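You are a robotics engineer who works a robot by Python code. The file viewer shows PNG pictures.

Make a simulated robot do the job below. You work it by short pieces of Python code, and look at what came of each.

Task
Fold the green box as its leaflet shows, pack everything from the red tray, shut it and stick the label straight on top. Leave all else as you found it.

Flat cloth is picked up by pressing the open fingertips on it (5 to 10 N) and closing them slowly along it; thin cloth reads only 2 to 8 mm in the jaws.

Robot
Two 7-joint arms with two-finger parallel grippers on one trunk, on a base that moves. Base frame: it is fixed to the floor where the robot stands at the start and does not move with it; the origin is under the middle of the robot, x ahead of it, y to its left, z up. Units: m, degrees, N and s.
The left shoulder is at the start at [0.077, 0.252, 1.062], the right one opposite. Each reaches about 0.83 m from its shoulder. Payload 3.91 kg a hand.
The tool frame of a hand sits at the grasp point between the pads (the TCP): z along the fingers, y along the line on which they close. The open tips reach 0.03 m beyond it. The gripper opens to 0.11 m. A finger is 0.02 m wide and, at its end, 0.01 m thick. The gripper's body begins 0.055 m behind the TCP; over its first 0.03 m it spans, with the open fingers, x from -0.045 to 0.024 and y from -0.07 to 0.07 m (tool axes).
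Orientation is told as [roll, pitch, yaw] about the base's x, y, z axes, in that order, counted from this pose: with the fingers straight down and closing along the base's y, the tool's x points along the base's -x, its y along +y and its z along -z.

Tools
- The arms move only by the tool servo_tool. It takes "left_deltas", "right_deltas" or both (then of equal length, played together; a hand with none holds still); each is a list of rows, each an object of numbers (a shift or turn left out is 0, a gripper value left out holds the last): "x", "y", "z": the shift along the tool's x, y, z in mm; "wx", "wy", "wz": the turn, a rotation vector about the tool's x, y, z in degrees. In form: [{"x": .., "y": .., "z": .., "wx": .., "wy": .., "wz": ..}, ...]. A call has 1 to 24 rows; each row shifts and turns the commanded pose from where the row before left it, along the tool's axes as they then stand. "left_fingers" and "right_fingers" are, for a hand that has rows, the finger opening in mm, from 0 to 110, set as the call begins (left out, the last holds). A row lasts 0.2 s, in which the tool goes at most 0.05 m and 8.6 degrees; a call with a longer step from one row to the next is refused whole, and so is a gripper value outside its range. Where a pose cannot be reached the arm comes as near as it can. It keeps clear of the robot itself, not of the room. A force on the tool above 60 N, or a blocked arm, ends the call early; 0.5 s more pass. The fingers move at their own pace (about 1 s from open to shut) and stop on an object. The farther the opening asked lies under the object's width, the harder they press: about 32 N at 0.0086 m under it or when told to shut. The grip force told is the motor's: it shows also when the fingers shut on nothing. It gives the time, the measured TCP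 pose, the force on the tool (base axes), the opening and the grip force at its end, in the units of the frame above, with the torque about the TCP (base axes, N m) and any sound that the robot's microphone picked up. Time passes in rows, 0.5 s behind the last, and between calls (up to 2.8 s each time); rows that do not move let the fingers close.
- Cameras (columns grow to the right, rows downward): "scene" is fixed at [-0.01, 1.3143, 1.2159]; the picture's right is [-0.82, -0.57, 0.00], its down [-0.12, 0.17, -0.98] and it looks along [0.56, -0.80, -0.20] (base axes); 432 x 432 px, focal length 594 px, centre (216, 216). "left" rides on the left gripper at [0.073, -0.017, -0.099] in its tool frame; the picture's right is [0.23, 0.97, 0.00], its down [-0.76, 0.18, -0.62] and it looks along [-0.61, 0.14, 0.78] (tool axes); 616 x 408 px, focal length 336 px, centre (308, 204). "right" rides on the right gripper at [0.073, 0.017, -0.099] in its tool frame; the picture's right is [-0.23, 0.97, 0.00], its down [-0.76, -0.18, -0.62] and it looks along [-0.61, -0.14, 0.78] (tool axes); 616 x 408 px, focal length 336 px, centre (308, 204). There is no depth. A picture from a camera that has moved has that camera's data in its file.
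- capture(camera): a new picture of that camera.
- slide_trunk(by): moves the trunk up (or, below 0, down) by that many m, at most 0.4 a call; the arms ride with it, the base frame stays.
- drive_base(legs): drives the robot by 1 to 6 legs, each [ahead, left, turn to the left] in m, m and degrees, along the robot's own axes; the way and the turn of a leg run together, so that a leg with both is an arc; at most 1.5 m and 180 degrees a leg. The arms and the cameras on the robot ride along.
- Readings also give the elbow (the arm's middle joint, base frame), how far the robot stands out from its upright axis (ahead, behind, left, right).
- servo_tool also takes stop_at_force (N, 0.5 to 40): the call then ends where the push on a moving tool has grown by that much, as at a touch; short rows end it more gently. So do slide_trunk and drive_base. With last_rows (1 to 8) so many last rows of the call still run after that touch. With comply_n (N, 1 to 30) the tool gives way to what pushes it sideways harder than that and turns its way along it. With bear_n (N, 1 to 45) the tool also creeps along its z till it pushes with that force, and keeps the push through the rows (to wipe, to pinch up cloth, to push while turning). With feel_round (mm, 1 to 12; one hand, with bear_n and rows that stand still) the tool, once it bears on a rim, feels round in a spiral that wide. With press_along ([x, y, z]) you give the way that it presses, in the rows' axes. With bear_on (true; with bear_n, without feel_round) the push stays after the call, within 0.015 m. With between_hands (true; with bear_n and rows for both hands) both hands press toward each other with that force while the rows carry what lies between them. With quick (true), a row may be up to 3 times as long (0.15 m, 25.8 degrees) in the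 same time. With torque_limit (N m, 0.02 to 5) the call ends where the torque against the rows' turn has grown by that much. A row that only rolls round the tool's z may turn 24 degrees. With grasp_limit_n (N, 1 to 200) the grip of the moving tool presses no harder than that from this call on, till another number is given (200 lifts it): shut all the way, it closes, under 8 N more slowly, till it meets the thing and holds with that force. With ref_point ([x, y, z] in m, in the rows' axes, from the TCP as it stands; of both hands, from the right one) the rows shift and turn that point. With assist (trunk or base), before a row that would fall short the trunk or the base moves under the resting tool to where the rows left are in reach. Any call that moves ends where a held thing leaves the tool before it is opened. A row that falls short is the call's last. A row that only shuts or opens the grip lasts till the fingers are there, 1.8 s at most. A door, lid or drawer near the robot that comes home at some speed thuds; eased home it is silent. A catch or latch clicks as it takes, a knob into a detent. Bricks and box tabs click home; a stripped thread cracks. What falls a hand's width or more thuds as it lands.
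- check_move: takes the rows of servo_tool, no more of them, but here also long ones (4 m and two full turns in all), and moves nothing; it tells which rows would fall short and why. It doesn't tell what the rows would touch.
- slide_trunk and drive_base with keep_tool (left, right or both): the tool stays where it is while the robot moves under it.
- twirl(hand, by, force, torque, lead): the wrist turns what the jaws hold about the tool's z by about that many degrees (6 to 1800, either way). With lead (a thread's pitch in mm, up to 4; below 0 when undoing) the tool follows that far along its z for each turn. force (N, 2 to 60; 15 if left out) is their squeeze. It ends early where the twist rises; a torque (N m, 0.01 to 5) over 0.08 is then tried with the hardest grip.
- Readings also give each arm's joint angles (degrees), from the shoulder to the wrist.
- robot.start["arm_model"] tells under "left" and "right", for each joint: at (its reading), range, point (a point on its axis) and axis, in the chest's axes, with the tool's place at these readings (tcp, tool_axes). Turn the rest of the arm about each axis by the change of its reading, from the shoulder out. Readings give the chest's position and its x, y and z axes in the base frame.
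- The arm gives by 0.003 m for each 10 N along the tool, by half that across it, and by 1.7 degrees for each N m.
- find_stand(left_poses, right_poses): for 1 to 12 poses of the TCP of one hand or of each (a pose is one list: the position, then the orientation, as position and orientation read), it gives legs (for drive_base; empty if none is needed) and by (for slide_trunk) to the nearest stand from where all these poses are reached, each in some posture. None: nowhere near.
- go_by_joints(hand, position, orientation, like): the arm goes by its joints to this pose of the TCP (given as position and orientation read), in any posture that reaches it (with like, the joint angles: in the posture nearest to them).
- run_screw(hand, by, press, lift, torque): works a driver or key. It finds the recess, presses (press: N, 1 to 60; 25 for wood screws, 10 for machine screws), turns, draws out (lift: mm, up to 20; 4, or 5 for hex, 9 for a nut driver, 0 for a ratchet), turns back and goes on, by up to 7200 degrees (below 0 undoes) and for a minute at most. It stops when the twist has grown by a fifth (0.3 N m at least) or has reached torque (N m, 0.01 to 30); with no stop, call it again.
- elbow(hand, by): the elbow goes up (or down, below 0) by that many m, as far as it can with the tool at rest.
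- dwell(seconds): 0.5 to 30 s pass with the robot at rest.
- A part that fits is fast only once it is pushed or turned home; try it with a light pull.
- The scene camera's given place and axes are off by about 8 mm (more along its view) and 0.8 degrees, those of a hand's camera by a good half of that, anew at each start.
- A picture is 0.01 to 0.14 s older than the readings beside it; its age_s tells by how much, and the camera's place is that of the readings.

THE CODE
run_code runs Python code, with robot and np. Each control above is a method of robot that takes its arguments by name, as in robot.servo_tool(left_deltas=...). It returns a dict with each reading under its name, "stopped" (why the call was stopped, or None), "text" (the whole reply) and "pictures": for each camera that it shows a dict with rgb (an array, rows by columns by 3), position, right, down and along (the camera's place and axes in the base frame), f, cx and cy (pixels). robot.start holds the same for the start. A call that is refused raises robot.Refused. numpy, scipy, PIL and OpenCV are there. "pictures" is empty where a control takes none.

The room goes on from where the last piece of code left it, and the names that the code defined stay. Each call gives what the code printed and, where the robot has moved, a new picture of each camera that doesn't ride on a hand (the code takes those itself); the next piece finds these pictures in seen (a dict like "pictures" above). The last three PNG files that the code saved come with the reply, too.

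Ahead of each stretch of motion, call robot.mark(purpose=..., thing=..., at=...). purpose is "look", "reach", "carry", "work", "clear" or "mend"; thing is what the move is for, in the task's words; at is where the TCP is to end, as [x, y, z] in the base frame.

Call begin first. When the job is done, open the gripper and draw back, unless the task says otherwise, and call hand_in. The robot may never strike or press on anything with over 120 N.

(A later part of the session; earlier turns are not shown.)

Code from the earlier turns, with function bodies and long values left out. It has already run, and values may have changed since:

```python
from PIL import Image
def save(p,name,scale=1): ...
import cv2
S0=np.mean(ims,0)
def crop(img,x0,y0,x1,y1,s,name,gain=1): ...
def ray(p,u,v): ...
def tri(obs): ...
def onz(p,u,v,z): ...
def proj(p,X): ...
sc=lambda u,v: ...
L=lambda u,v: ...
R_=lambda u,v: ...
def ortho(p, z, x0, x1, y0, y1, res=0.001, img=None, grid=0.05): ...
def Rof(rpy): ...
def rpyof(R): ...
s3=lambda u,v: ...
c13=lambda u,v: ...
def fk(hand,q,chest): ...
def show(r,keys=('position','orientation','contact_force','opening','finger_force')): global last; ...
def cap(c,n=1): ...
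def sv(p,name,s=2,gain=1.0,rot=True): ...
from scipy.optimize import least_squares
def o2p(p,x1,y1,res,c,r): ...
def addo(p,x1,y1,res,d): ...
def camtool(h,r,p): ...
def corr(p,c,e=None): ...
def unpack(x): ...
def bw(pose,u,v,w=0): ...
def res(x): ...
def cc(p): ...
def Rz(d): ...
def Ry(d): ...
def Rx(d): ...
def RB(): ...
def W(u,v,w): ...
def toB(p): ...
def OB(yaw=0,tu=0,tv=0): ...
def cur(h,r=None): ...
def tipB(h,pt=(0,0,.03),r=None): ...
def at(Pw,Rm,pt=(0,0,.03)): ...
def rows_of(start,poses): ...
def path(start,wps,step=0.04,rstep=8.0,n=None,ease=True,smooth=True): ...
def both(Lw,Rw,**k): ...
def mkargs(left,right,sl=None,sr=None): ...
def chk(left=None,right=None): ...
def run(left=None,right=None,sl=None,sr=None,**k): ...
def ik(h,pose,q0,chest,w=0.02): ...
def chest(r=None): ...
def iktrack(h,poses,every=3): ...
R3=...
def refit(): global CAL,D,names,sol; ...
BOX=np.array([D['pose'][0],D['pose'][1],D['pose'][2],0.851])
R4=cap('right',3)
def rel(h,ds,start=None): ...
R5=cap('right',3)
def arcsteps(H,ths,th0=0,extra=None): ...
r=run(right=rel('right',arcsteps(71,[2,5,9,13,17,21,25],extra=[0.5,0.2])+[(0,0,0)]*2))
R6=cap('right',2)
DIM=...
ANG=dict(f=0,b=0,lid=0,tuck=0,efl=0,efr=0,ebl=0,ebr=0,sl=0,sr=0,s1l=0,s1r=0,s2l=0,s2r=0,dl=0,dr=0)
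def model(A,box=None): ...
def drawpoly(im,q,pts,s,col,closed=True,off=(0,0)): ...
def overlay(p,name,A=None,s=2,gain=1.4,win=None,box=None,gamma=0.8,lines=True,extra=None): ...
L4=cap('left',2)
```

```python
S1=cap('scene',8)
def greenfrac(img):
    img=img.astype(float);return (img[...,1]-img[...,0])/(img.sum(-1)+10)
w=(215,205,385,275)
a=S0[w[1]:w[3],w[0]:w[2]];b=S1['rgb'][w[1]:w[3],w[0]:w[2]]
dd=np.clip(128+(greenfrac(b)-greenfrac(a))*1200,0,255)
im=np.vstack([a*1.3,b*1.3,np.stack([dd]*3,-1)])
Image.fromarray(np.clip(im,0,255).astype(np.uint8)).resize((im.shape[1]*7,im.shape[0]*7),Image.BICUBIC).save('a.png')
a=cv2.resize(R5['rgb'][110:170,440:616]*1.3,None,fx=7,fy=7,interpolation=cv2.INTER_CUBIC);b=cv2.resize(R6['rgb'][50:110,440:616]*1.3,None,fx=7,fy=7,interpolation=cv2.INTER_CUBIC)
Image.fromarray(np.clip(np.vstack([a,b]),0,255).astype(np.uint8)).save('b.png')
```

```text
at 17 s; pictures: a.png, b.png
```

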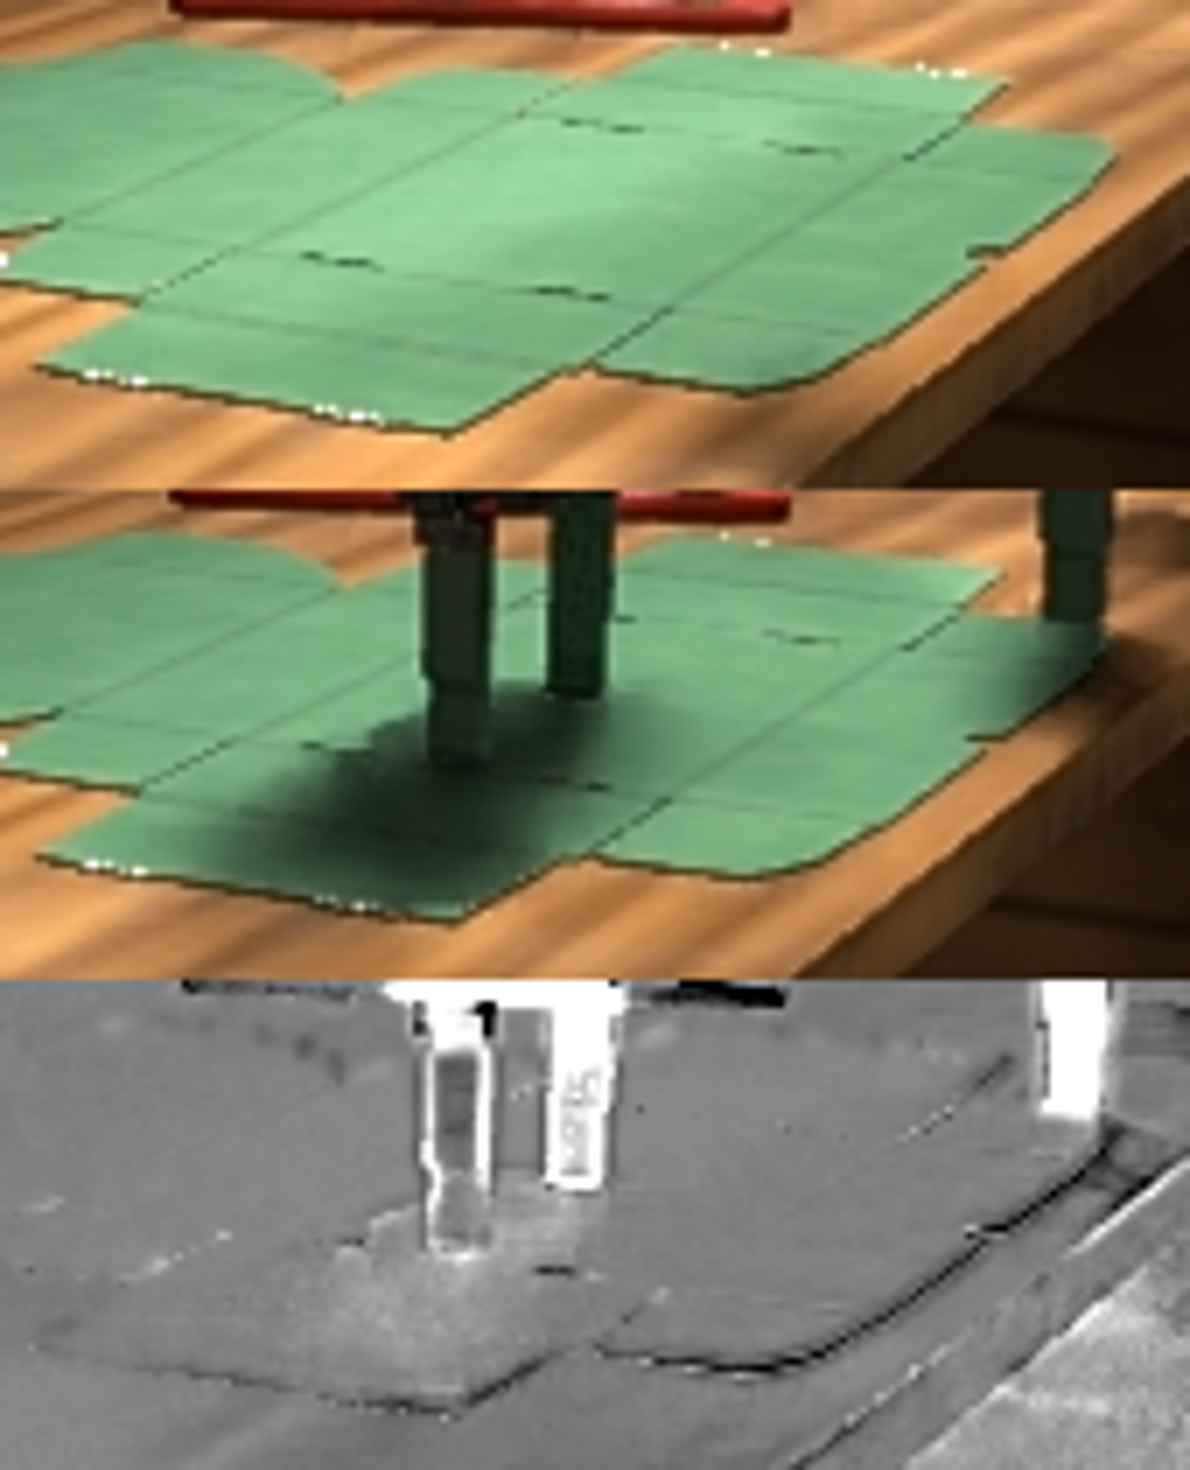

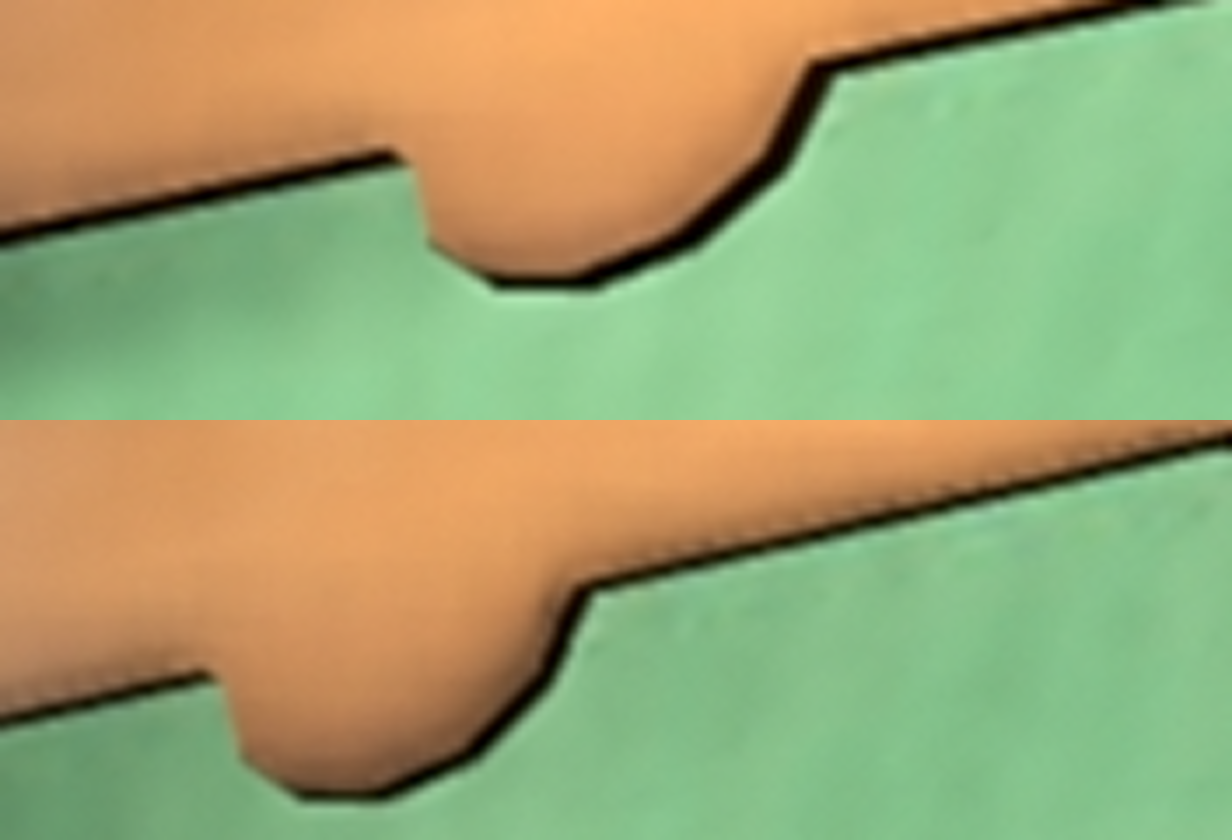

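```python
BOX[3]=0.8497
robot.mark(purpose='mend',thing='front wall of the green box',at=list(map(float,W(-0.158,-0.085,0.03))))
r=run(right=rel('right',[(-6,0,-6),(-4.5,0,-12),(-0.5,0,-8),(0,0,-3.5),(1.5,0,-0.8),(2,0,0),(1.5,0,0),(0,0,0),(0,0,0)]))
print(r['right_mean force'],r['left_mean force'])
```

```text
t 19.1 stopped None
  left [0.6441, 0.0856, 0.8828] [0.0, -0.3, 5.0] [0.9, 1.4, 20.2] 0.09 0.0 q [103.5, 28.2, -93.5, 107.0, -101.6, 84.7, -95.2] elb [0.564, 0.3819, 1.1052]
  right [0.4983, -0.0686, 0.8803] [-0.1, 1.2, 5.1] [-7.8, -1.4, 3.1] 0.0 24.8 q [101.1, 25.6, -97.6, 130.9, -106.0, 87.7, -78.8] elb [0.5609, -0.3712, 1.0895]
   ["right joints allow a turn about the tool's z of: [260.0, -90.0]"]
   right err mm [-2.5  0.   1. ] deg [-0.   0.3  0.1] tipB [-0.1582 -0.086   0.0006] F_B [-7.9 -0.7  3.1]
[-7.12, -2.1, 3.62] [0.58, 1.08, 20.16]
at 19 s; pictures: scene
```

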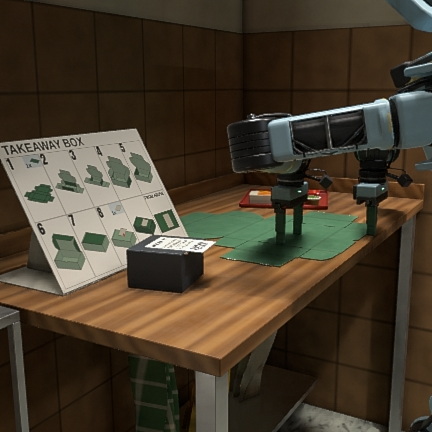

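```python
robot.mark(purpose='work',thing='front wall of the green box',at=list(map(float,W(-0.138,-0.085,0.08))))
st=arcsteps(71,[5,13,22,31,39,45],extra=[0.0,0.2,0.3,0.3]);st[0][2]+=0.7
r=run(right=rel('right',st+[(0,0,0)]*2))
print(r['right_mean force'],r['left_mean force'])
R7=cap('right',2);overlay(R7,'r.png',dict(ANG,f=45))
```

```text
t 20.8 stopped None
  left [0.6443, 0.0856, 0.8828] [0.0, -0.2, 5.0] [-0.8, 0.6, 21.4] 0.0899 0.1 q [103.5, 28.2, -93.5, 107.1, -101.5, 84.7, -95.0] elb [0.564, 0.3819, 1.1052]
  right [0.5222, -0.0643, 0.9307] [-0.2, 0.9, 4.9] [1.3, 0.8, -0.2] 0.0 24.9 q [106.2, 25.8, -91.4, 129.1, -97.6, 90.6, -81.7] elb [0.5696, -0.3725, 1.1222]
   ["right joints allow a turn about the tool's z of: [260.0, -90.0]"]
   right err mm [ 2.6  2.2 -0.5] deg [-0.1 -0.3 -0.2] tipB [-0.1338 -0.0838  0.051 ] F_B [ 1.4  0.7 -0.2]
[0.23, 0.25, 0.2] [-0.82, 0.58, 20.84]
at 21 s; pictures: scene, r.png
```

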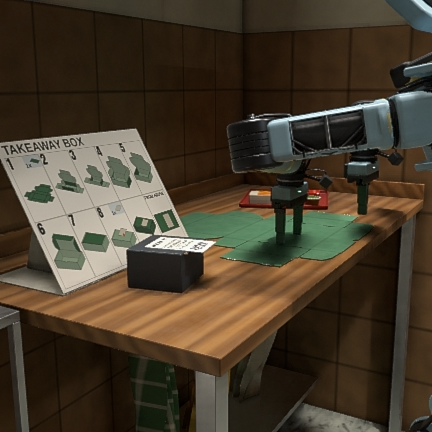

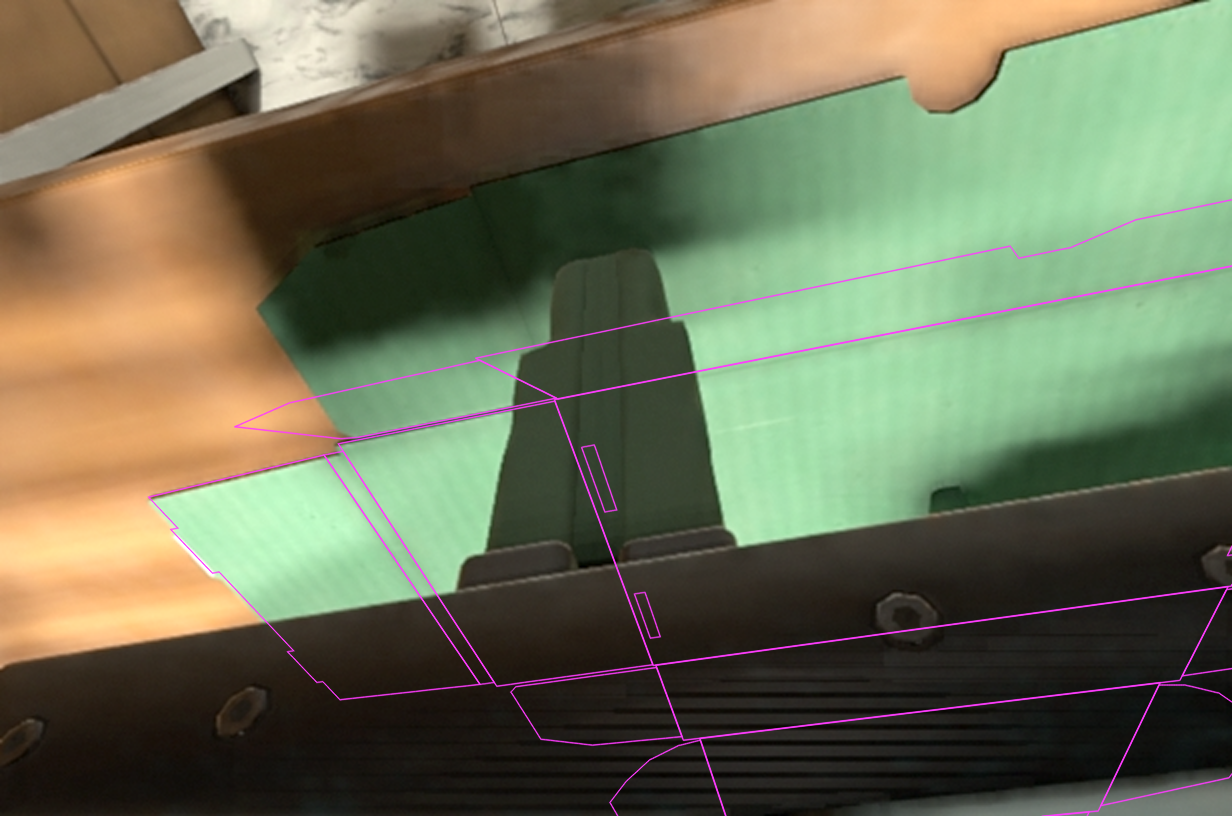

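```python
def fitpts(obs,free,A0=None,box0=None,fitbox=False,verbose=True):
    "obs: (pic, panel, vertex index or (r,s), (u,v) px)"
    A0=dict(A0 or ANG);box0=np.array(BOX if box0 is None else box0)
    def un(x):
        A=dict(A0);A.update(zip(free,x[:len(free)]));b=box0.copy()
        if fitbox: b[:3]+=x[len(free):]*[.001,.001,np.radians(1)]
        return A,b
    def f(x):
        A,b=un(x);M,F=model(A,b);o=[]
        for p,k,i,uv in obs:
            X=M[k][i] if isinstance(i,int) else F[k][0]+F[k][1]*i[0]+F[k][2]*i[1]
            o+=list(proj(cc(p),X)-uv)
        return np.concatenate([o,(x-x0)*0.01])
    x0=np.array([A0[k] for k in free]+([0,0,0] if fitbox else []),float)
    s=least_squares(f,x0,loss='soft_l1');A,b=un(s.x)
    if verbose: print({k:round(A[k],1) for k in free},'box',b,np.degrees(b[2]),'res',np.round(f(s.x)[:2*len(obs)],1))
    return A,b
h=lambda u,v:np.array([u/2,v/2])
A,b=fitpts([(R7,'s2r',10,h(152,497)),(R7,'sr',2,h(338,442)),(R7,'efr',3,h(257,309)),(R7,'f',6,h(470,186)),(R7,'f',5,h(905,77)),(R7,'f',2,h(1007,51))],['f'],fitbox=True)
A,b=fitpts([(R6,'s2r',10,h(147,574)),(R6,'sr',2,h(341,523)),(R6,'efr',3,h(259,395)),(R6,'f',6,h(483,277)),(R6,'f',5,h(942,174)),(R6,'f',2,h(1048,149))],['f'],fitbox=True)
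A,b=fitpts([(R3,'s2r',10,h(165,603)),(R3,'sr',2,h(355,558)),(R3,'efr',3,h(281,435)),(R3,'f',6,h(498,334)),(R3,'f',5,h(938,236)),(R3,'f',2,h(1040,213))],['f'],fitbox=True)
S2=cap('scene',8)
a=S0[w[1]:w[3],w[0]:w[2]];b=S2['rgb'][w[1]:w[3],w[0]:w[2]]
dd=np.clip(128+(greenfrac(b)-greenfrac(a))*1200,0,255)
im=np.vstack([a*1.3,b*1.3,np.stack([dd]*3,-1)])
Image.fromarray(np.clip(im,0,255).astype(np.uint8)).resize((im.shape[1]*7,im.shape[0]*7),Image.BICUBIC).save('a.png')
```

```text
{'f': np.float64(-0.1)} box [0.6482 0.0294 0.0951 0.8497] 5.446480295797538 res [-2.   2.8 -1.3  3.5  0.6 -0.7  0.1  0.8  0.8 -0.4  0.  -0.2]
{'f': np.float64(-0.4)} box [0.6485 0.0305 0.0941 0.8497] 5.389126885790671 res [-1.2  1.6 -1.   2.1  0.6 -0.9  0.   1.1  0.3 -0.4  0.3 -0.2]
{'f': np.float64(-1.8)} box [0.6484 0.0313 0.0904 0.8497] 5.1809138324364525 res [-0.8  3.  -0.7  2.3  0.2  0.6  0.1 -1.3  0.5 -0.3  0.2  0.2]
at 21 s; pictures: a.png
```

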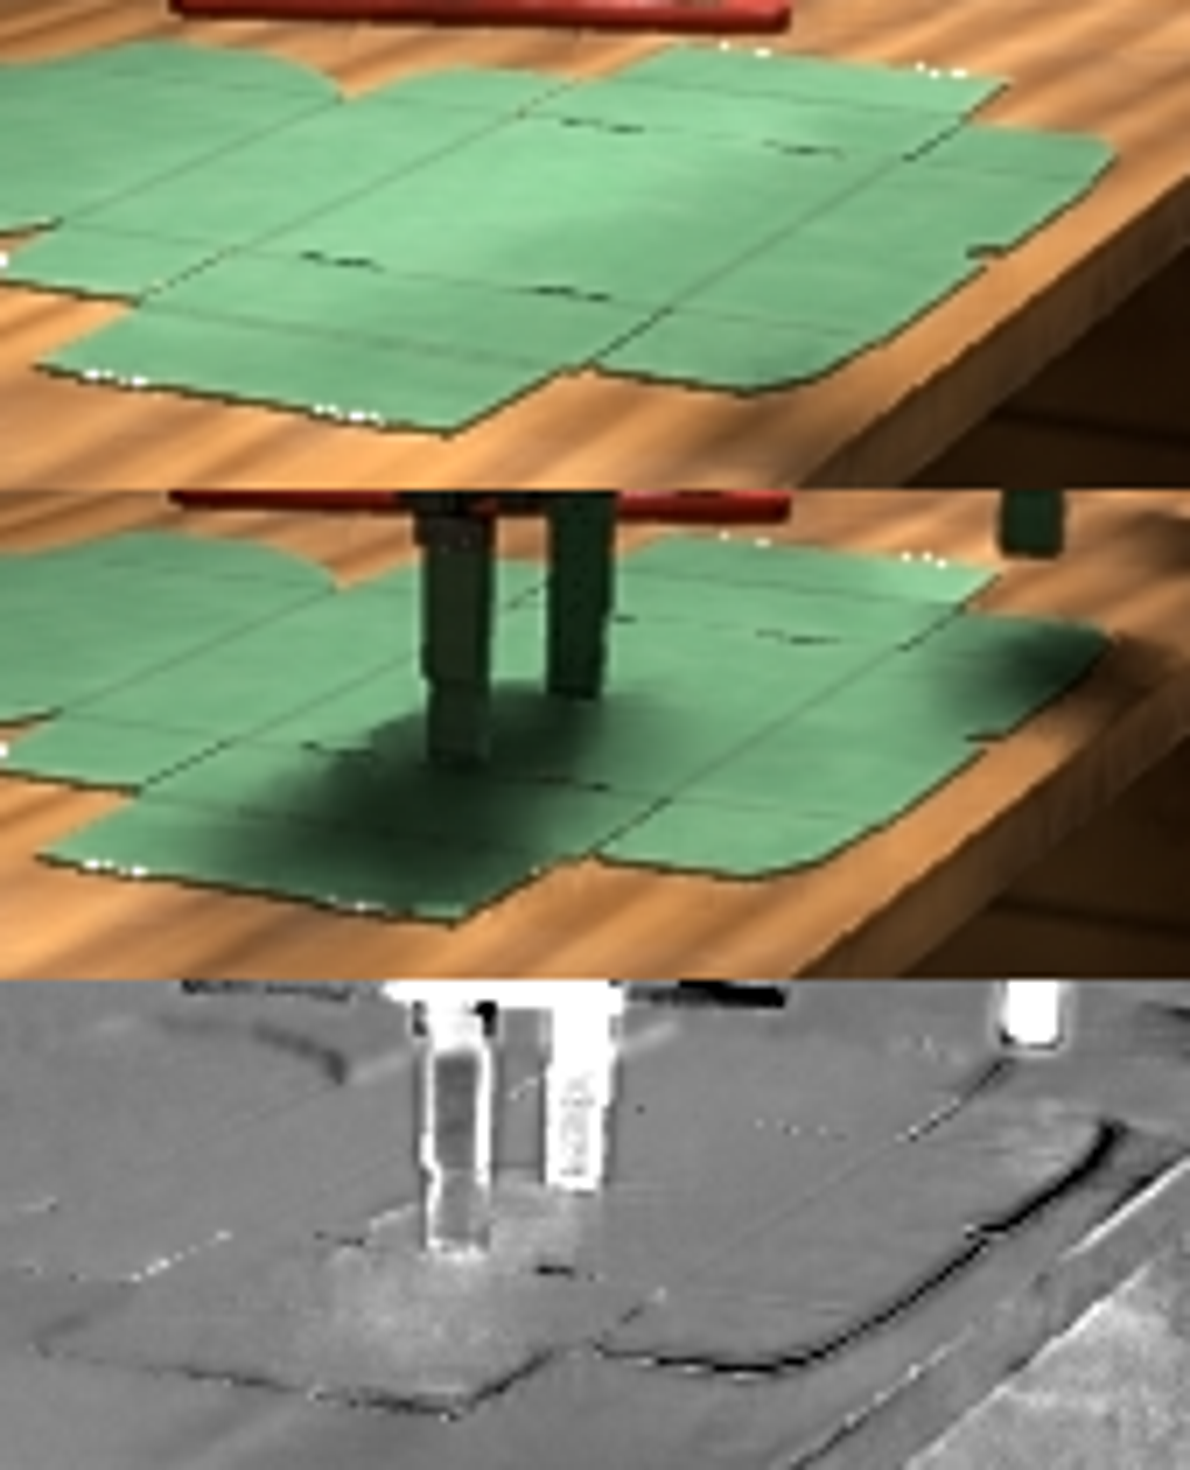

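```python
BOX[:3]=[0.6484,0.0303,np.radians(5.35)]
robot.mark(purpose='mend',thing='green box',at=list(map(float,cur('left')[0])))
r=robot.drive_base(legs=[[-0.21,0.0,0.0]],keep_tool='left');show(r);print(r['robot x, y, heading'],r['chest position'])
L5=cap('left',2);overlay(L5,'l.png',gain=1.8)
```

```text
t 25.4 stopped None
  left [0.6468, 0.0862, 0.884] [0.0, 0.1, 4.8] [-7.5, 3.3, 18.8] 0.0899 0.0 q [105.0, 3.2, -89.6, 38.4, -95.4, 83.1, -139.5] elb [0.3856, 0.2395, 1.11]
  right [0.3151, -0.0652, 0.929] [-0.2, 0.8, 4.7] [1.0, -0.1, -1.3] 0.0 25.5 q [106.2, 25.8, -91.5, 129.1, -97.6, 90.6, -81.6] elb [0.3623, -0.3706, 1.1209]
[-0.0042, 0.0006, -0.1] [0.0331, 0.0011, 1.1725]
at 25 s; pictures: scene, l.png
```

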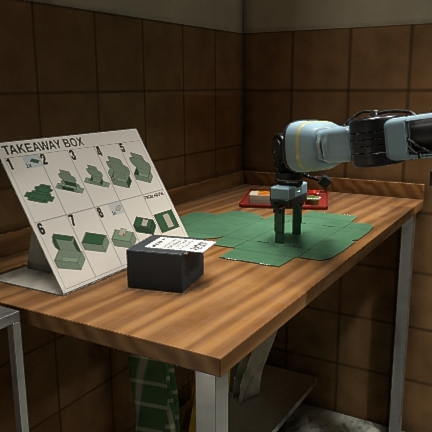

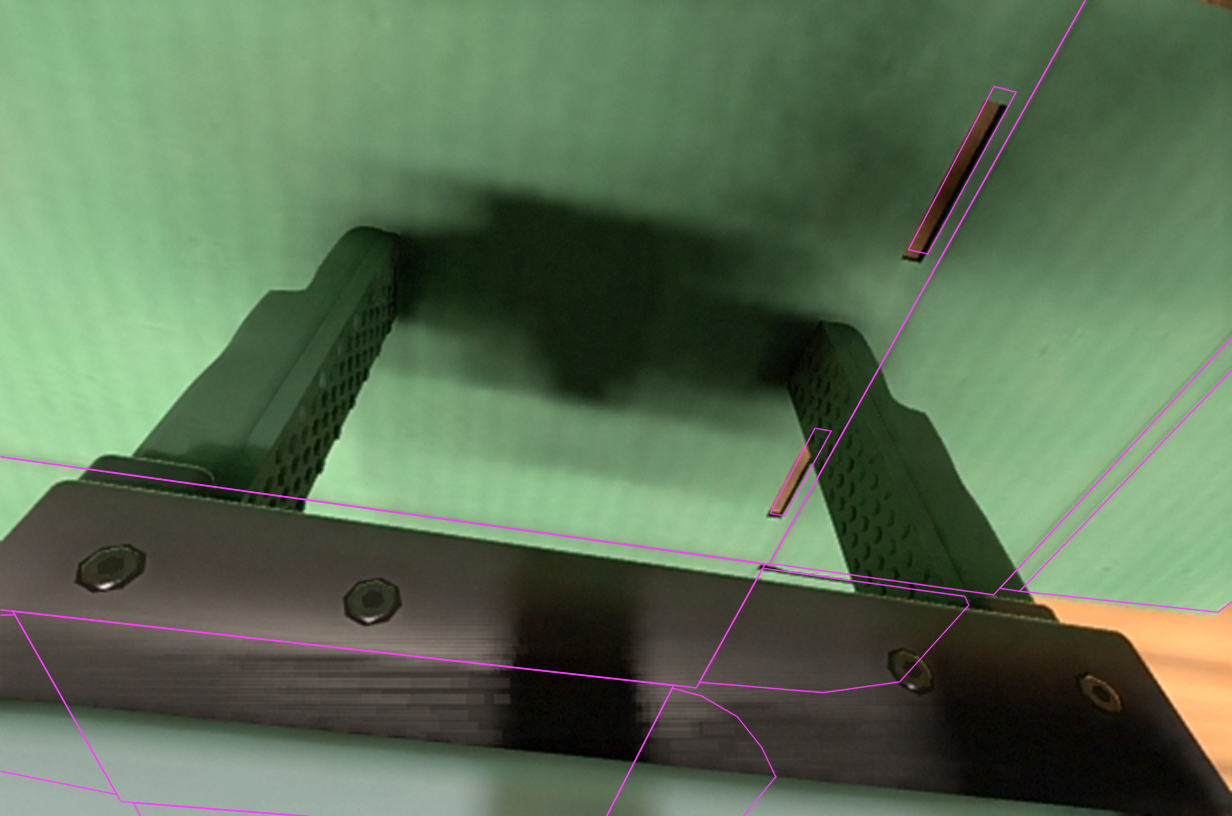

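```python
BOX[0]+=0.0026;BOX[1]+=0.0005
EDGE=lambda y:0.4765-y*np.tan(np.radians(5.0))
print('edge u',toB([EDGE(0.02),0.02,0.85]))
p,Rm=cur('left');dl=RB()@np.array([-0.139,0,0])
robot.mark(purpose='carry',thing='green box',at=list(map(float,p+dl)))
r=run(left=path((p,Rm),[(p+dl,Rm)],step=0.02),bear_n=12,bear_on=True)
BOX[:2]+=(cur('left')[0]-p)[:2]
L6=cap('left',2);R8=cap('right',2);S3=cap('scene',3)
overlay(L6,'l.png',gain=1.8);overlay(R8,'r.png');overlay(S3,'s.png',s=5,win=(180,150,432,300))
print(BOX,'edge u',toB([EDGE(0.02),0.02,0.85]))
```

```text
edge u [-0.1765  0.0057  0.0003]
t 27.4 stopped None
  left [0.5137, 0.072, 0.8826] [0.1, -0.6, 4.6] [5.6, -0.7, 13.4] 0.0897 0.0 q [104.0, 21.5, -91.8, 88.8, -99.8, 84.2, -107.0] elb [0.3742, 0.3446, 1.1072]
  right [0.3173, -0.0657, 0.93] [-0.1, 0.9, 4.7] [-0.4, -0.9, 0.1] 0.0 25.1 q [106.2, 25.8, -91.4, 129.1, -97.6, 90.6, -81.6] elb [0.3623, -0.3706, 1.1209]
   ["left joints allow a turn about the tool's z of: [60.0, -290.0]"]
   left err mm [ 5.2 -1.7 -1.4] deg [ 0.2 -0.7 -0.2] tipB [-0.1325  0.0539  0.0029] F_B [ 5.5 -1.2 13.4]
[0.5179 0.0166 0.0934 0.8497] edge u [-0.0426  0.0074  0.0003]
at 27 s; pictures: scene, l.png, r.png, s.png
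```

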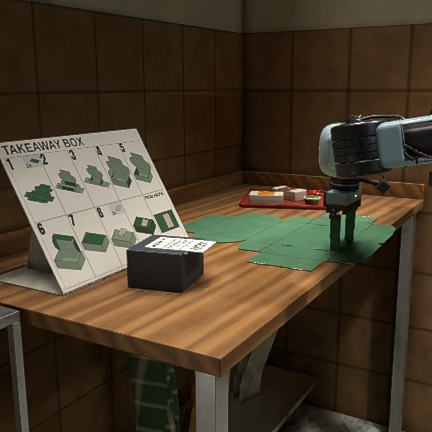

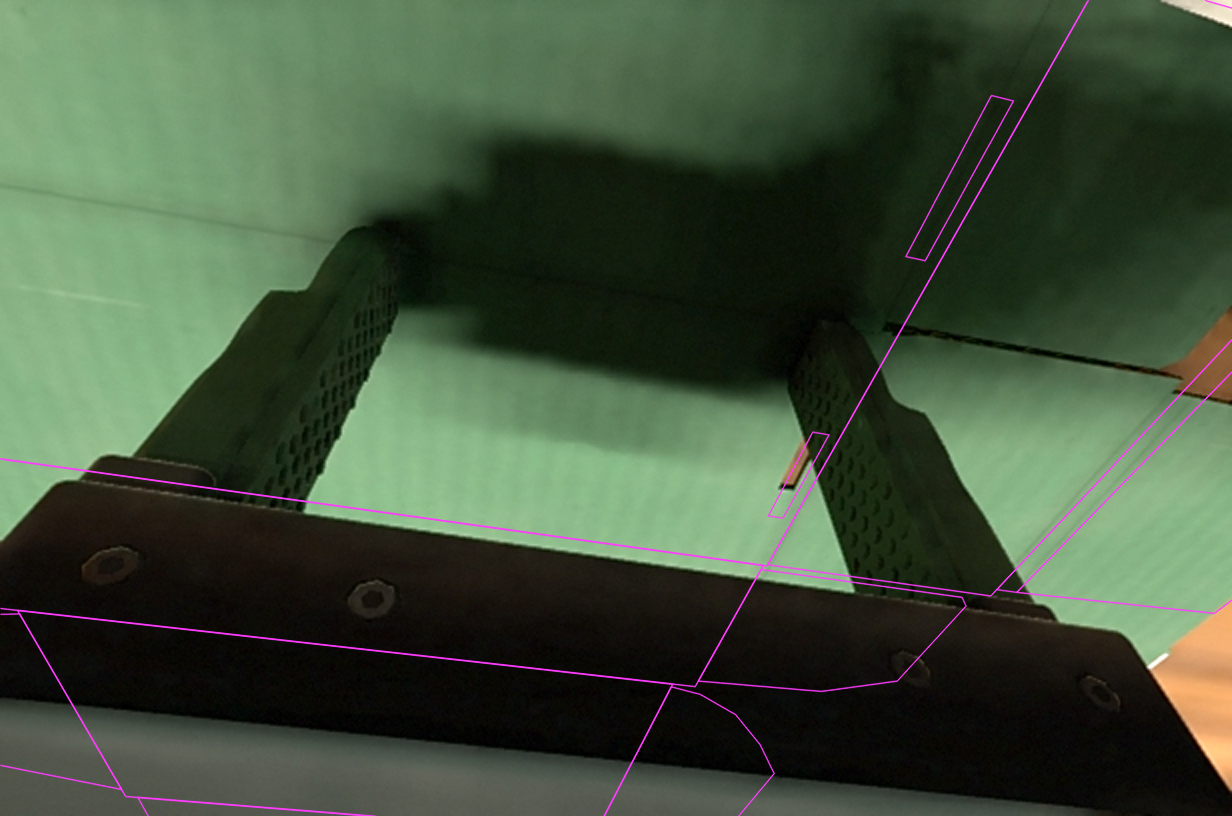

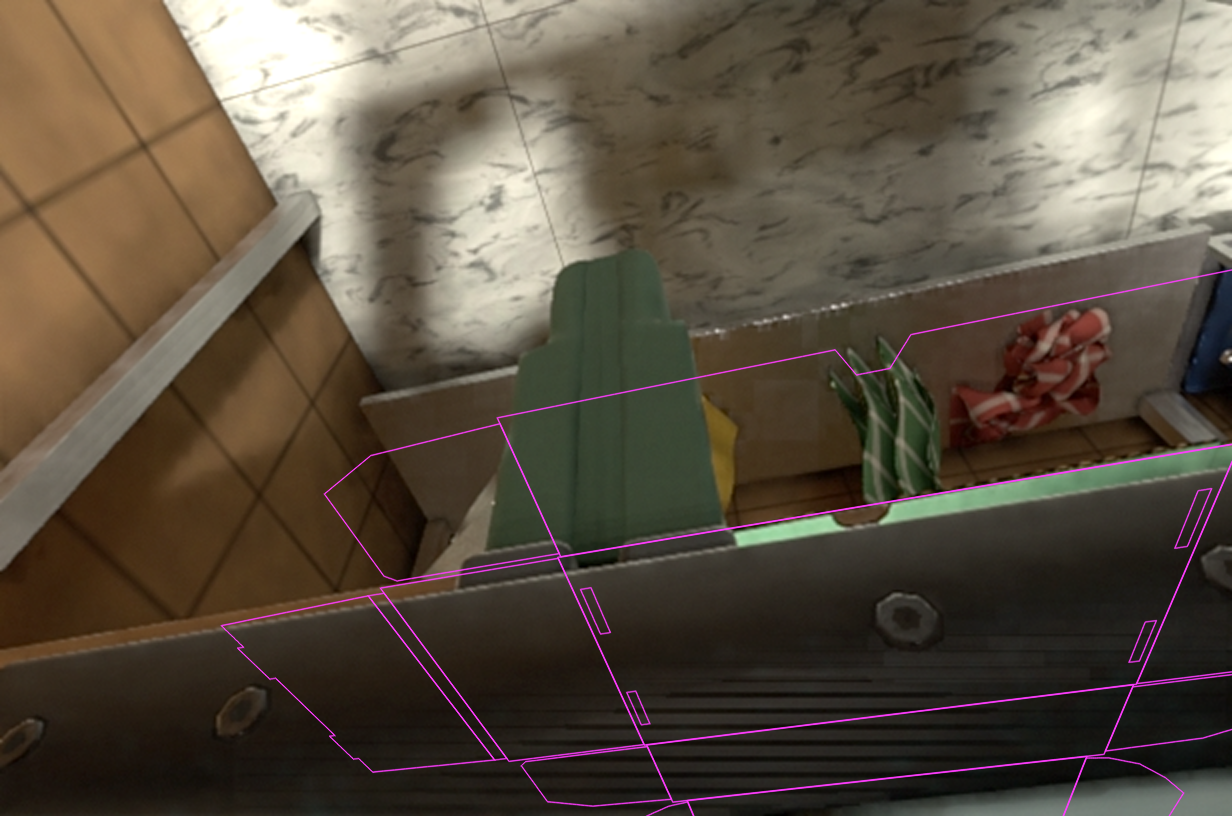

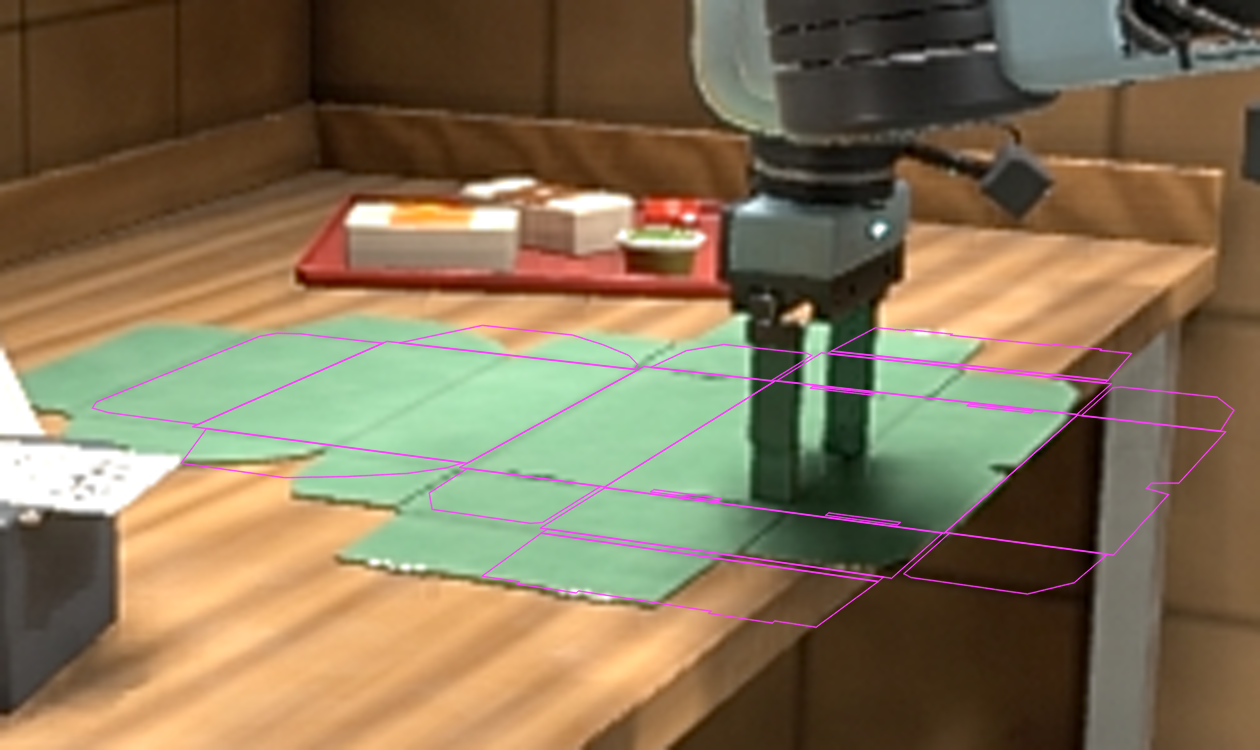

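```python
s5=lambda u,v:np.array([180+u/5,150+v/5])
ANG['f']=1
A,b=fitpts([(L6,'base',3,h(886,327)),(L6,'sl',2,h(1181,378)),(S3,'s2l',1,s5(336,559)),(S3,'s2l',10,s5(655,604)),(S3,'s2r',10,s5(982,340)),(S3,'f',5,s5(1019,466)),(R8,'f',5,h(831,514)),(R8,'f',2,h(888,503))],[],box0=[0.596,0.022,0.093,0.8497],fitbox=True)
BOX=b;print('edge u',toB([EDGE(0.02),0.02,0.85]),tipB('left'),tipB('right'))
overlay(S3,'s.png',s=5,win=(180,150,432,300))
def frontpath(ths,beta,s=0.022,v=-0.07,H=0.071):
    out=[];Rm=OB(0,beta);d=np.array([np.sin(np.radians(beta)),-np.cos(np.radians(beta))])
    for th in ths:
        t=np.radians(th);e=np.array([-np.cos(t),np.sin(t)])
        C=H*e+s*d if th<90-beta else (H-s)*e
        out.append(at(W(-0.078+C[0],v,C[1]+0.001),Rm,(-0.01,0,0.03)))
    return out
fp=frontpath([-8,0,10,20,30,40,50,60,70,80,90,100,110],40)
pre=at(W(-0.19,-0.07,-0.025),OB(0,40))
b_=path(cur('right'),[pre,fp[0]],step=0.03)
a_=path(cur('left'),[at(W(-0.075,0.055,0.012),OB(0)),at(W(0.005,0.055,0.012),OB(0)),at(W(0.005,0.055,0.004),OB(0))],n=len(b_))
print(len(b_),len(a_));chk(a_,b_+fp[1:]);iktrack('right',b_+fp,4)
for q in b_: print(toB(q[0]+q[1]@[-0.01,0,0.03]))
```

```text
{} box [0.5901 0.0216 0.1165 0.8497] 6.675323807609247 res [ 0.6 -0.8 -0.4  0.2  0.5 -1.   0.6 -0.7  1.2 -0.5  0.5 -1.5 -0.3  1.7  2.3  1.5]
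edge u [-0.1147  0.0118  0.0003] [-0.0697  0.059   0.0029] [-0.2815 -0.055   0.0503]
8 8
every row is in reach
0 [ 106.   26.  -93.  131. -103.   90.  -80.] 0.0 0.0 [ 0.36 -0.37  1.12]
4 [ 100.   26. -110.  133. -150.   89.  -72.] 0.0 0.0 [ 0.35 -0.37  1.08]
8 [ 101.   26. -112.  122. -156.   82.  -76.] 0.0 0.0 [ 0.35 -0.37  1.08]
12 [ 106.   27. -108.  125. -149.   83.  -78.] 0.0 0.0 [ 0.36 -0.38  1.11]
16 [ 109.   27. -105.  121. -143.   81.  -82.] 0.0 0.0 [ 0.36 -0.38  1.13]
20 [ 110.   26. -104.  115. -142.   76.  -86.] 0.0 0.0 [ 0.36 -0.37  1.13]
[-0.2677 -0.0573  0.0392]
[-0.256  -0.0606  0.02  ]
[-0.2401 -0.0635  0.0044]
[-0.221  -0.066  -0.0074]
[-0.2    -0.0682 -0.0152]
[-0.1784 -0.0703 -0.0197]
[-0.1503 -0.0704 -0.0245]
[-0.1342 -0.07   -0.0257]
at 27 s; pictures: scene, s.png
```

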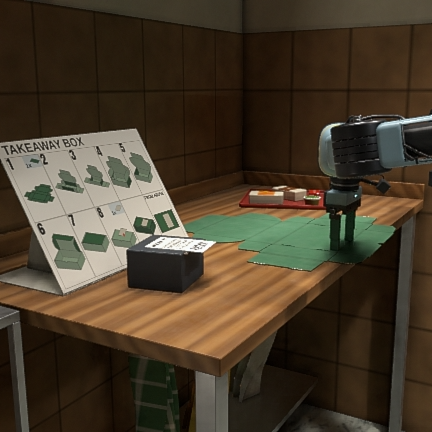

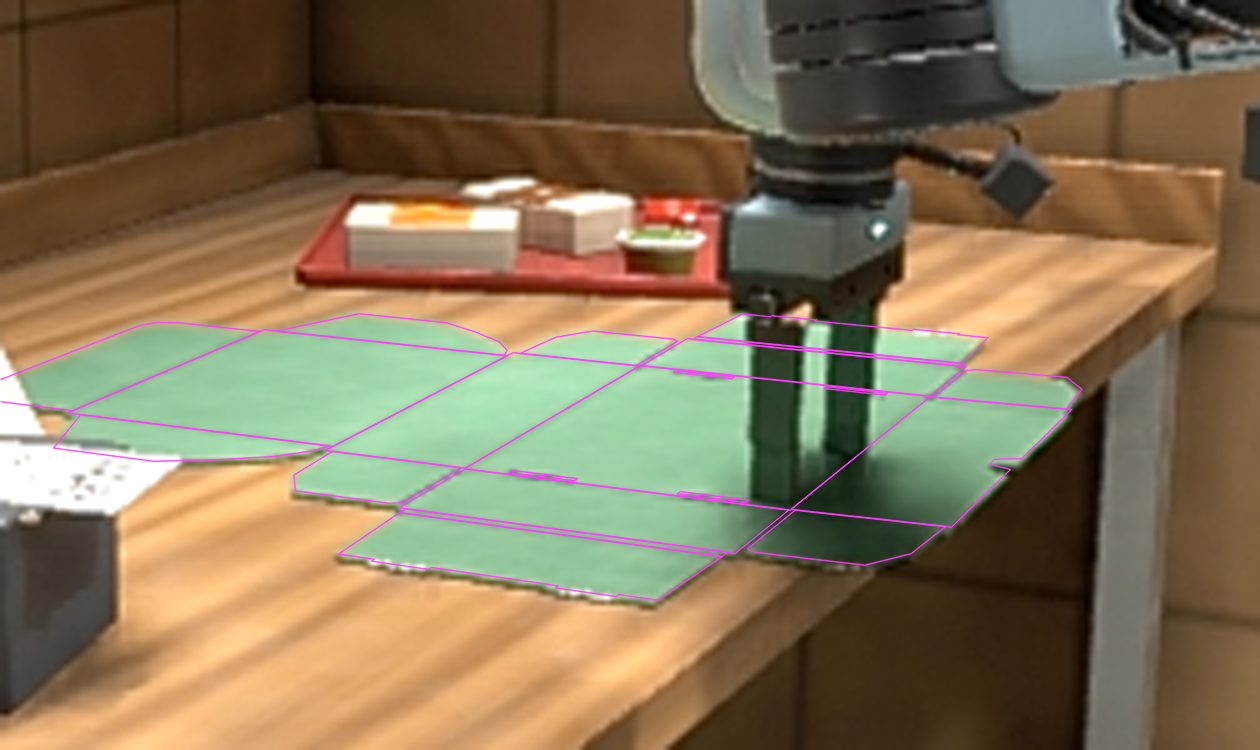

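```python
a_=path(cur('left'),[at(W(-0.066,0.058,0.013),OB(0)),at(W(0.005,0.055,0.013),OB(0)),at(W(0.007,0.055,0.004),OB(0))],n=len(b_))
robot.mark(purpose='reach',thing='front wall of the green box',at=list(map(float,fp[0][0])))
run(a_,b_)
r=robot.servo_tool(left_deltas=[{'x':0.0}]*2,bear_n=18,bear_on=True);show(r);print(tipB('left'))
R9=cap('right',2);overlay(R9,'r.png')
```

```text
t 29.5 stopped None
  left [0.5871, 0.0757, 0.8824] [0.1, 0.5, 7.0] [-7.3, 0.7, 15.9] 0.0902 0.1 q [104.4, 13.9, -90.3, 65.8, -97.0, 84.1, -120.4] elb [0.382, 0.3017, 1.1117]
  right [0.4371, -0.0671, 0.8415] [0.3, -40.2, 6.4] [-1.2, 0.1, 0.2] 0.0 25.1 q [100.6, 25.9, -111.5, 122.3, -156.1, 81.4, -75.7] elb [0.354, -0.3734, 1.0803]
   ["left joints allow a turn about the tool's z of: [50.0, -310.0]", "right joints allow a turn about the tool's z of: [260.0, -130.0]"]
   left err mm [-3.7 -0.9 -1.3] deg [0.  0.5 0.3] tipB [0.0031 0.0542 0.0027] F_B [-7.2  1.5 15.9]
   right err mm [-1.1 -0.3  1. ] deg [ 0.3 -0.2 -0.1] tipB [-0.1429 -0.0702 -0.0311] F_B [-1.2  0.2  0.2]
t 30.0 stopped None
  left [0.5871, 0.0757, 0.8824] [0.1, 0.5, 7.0] [-6.4, 2.4, 17.6] 0.0902 0.1 q [104.4, 13.9, -90.3, 65.8, -97.0, 84.1, -120.4] elb [0.3843, 0.3014, 1.1093]
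  right [0.4368, -0.067, 0.8417] [0.3, -40.2, 6.4] [0.0, 0.3, 0.5] 0.0 25.2 q [100.6, 25.9, -111.5, 122.4, -156.1, 81.4, -75.6] elb [0.354, -0.3734, 1.0803]
   ["left joints allow a turn about the tool's z of: [50.0, -310.0]"]
[0.0031 0.0542 0.0027]
at 30 s; pictures: scene, r.png
```

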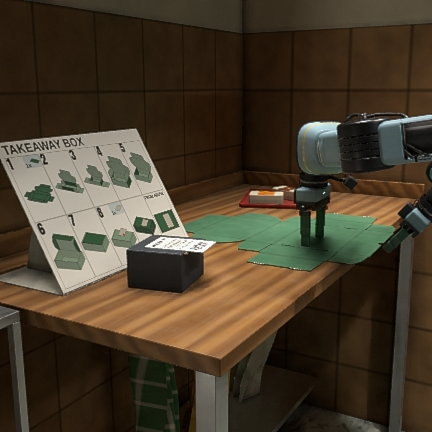

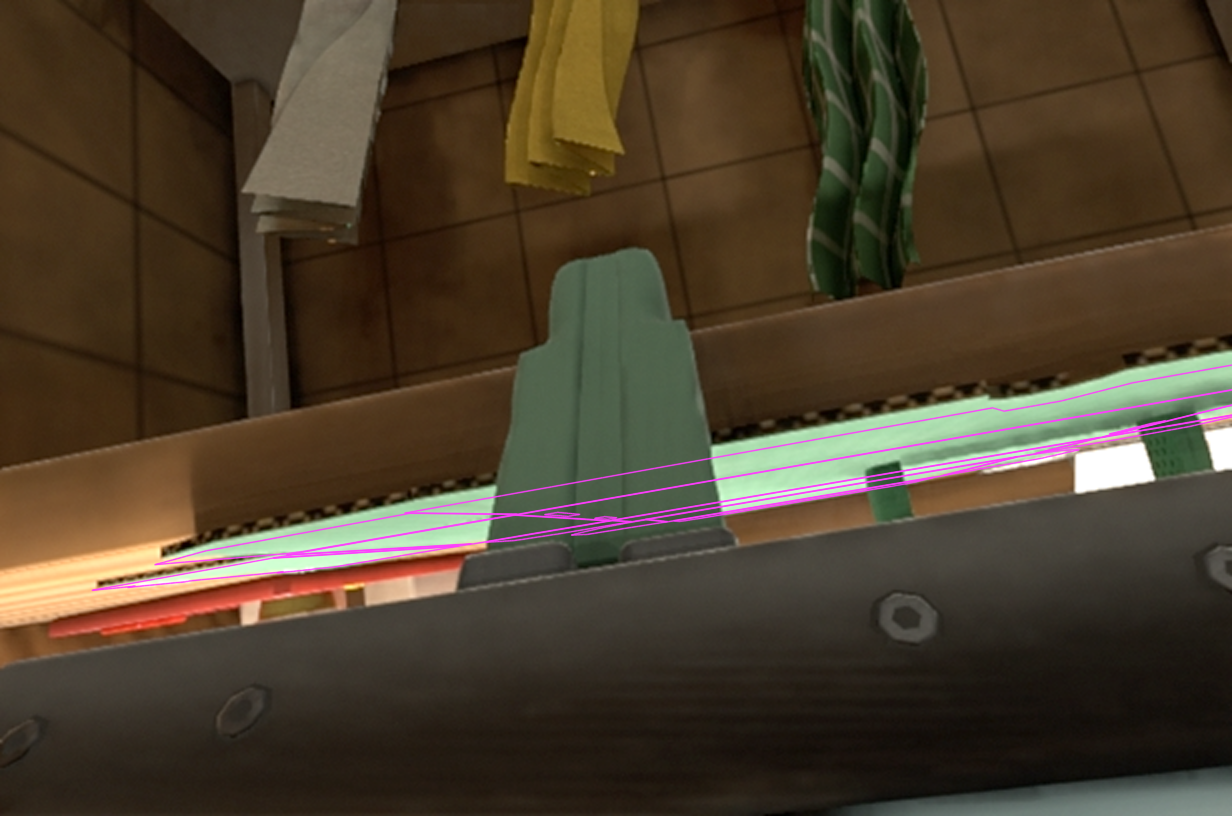

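```python
robot.mark(purpose='work',thing='front wall of the green box',at=list(map(float,fp[-1][0])))
r=run(right=frontpath([0,10,20,30,40,50,60,70,70,70,70],40))
print(r['right_mean force'],r['right_ft_torque'],r['left_mean force'])
R10=cap('right',2);S4=cap('scene',3);overlay(R10,'r.png',dict(ANG,f=70));overlay(S4,'s.png',dict(ANG,f=70),s=5,win=(180,150,432,300))
```

```text
t 32.3 stopped None
  left [0.5882, 0.0769, 0.8838] [0.0, 0.0, 7.4] [1.9, -0.7, 17.0] 0.0898 0.1 q [104.4, 13.8, -90.3, 65.6, -97.4, 83.8, -119.9] elb [0.3843, 0.3014, 1.1093]
  right [0.4756, -0.0611, 0.9115] [-0.1, -39.3, 6.8] [-4.4, -1.0, -2.4] 0.0 24.9 q [108.6, 26.4, -104.4, 120.9, -142.9, 80.7, -82.9] elb [0.3627, -0.3737, 1.1274]
   ["right joints allow a turn about the tool's z of: [290.0, -130.0]"]
   right err mm [-1.6  1.2 -1.8] deg [-0.2  0.7  0.1] tipB [-0.1043 -0.0688  0.0386] F_B [-4.5 -0.5 -2.4]
[-4.54, -0.76, -3.07] [0.0, 0.18, 0.0] [2.5, -0.8, 17.42]
at 32 s; pictures: scene, r.png, s.png
```

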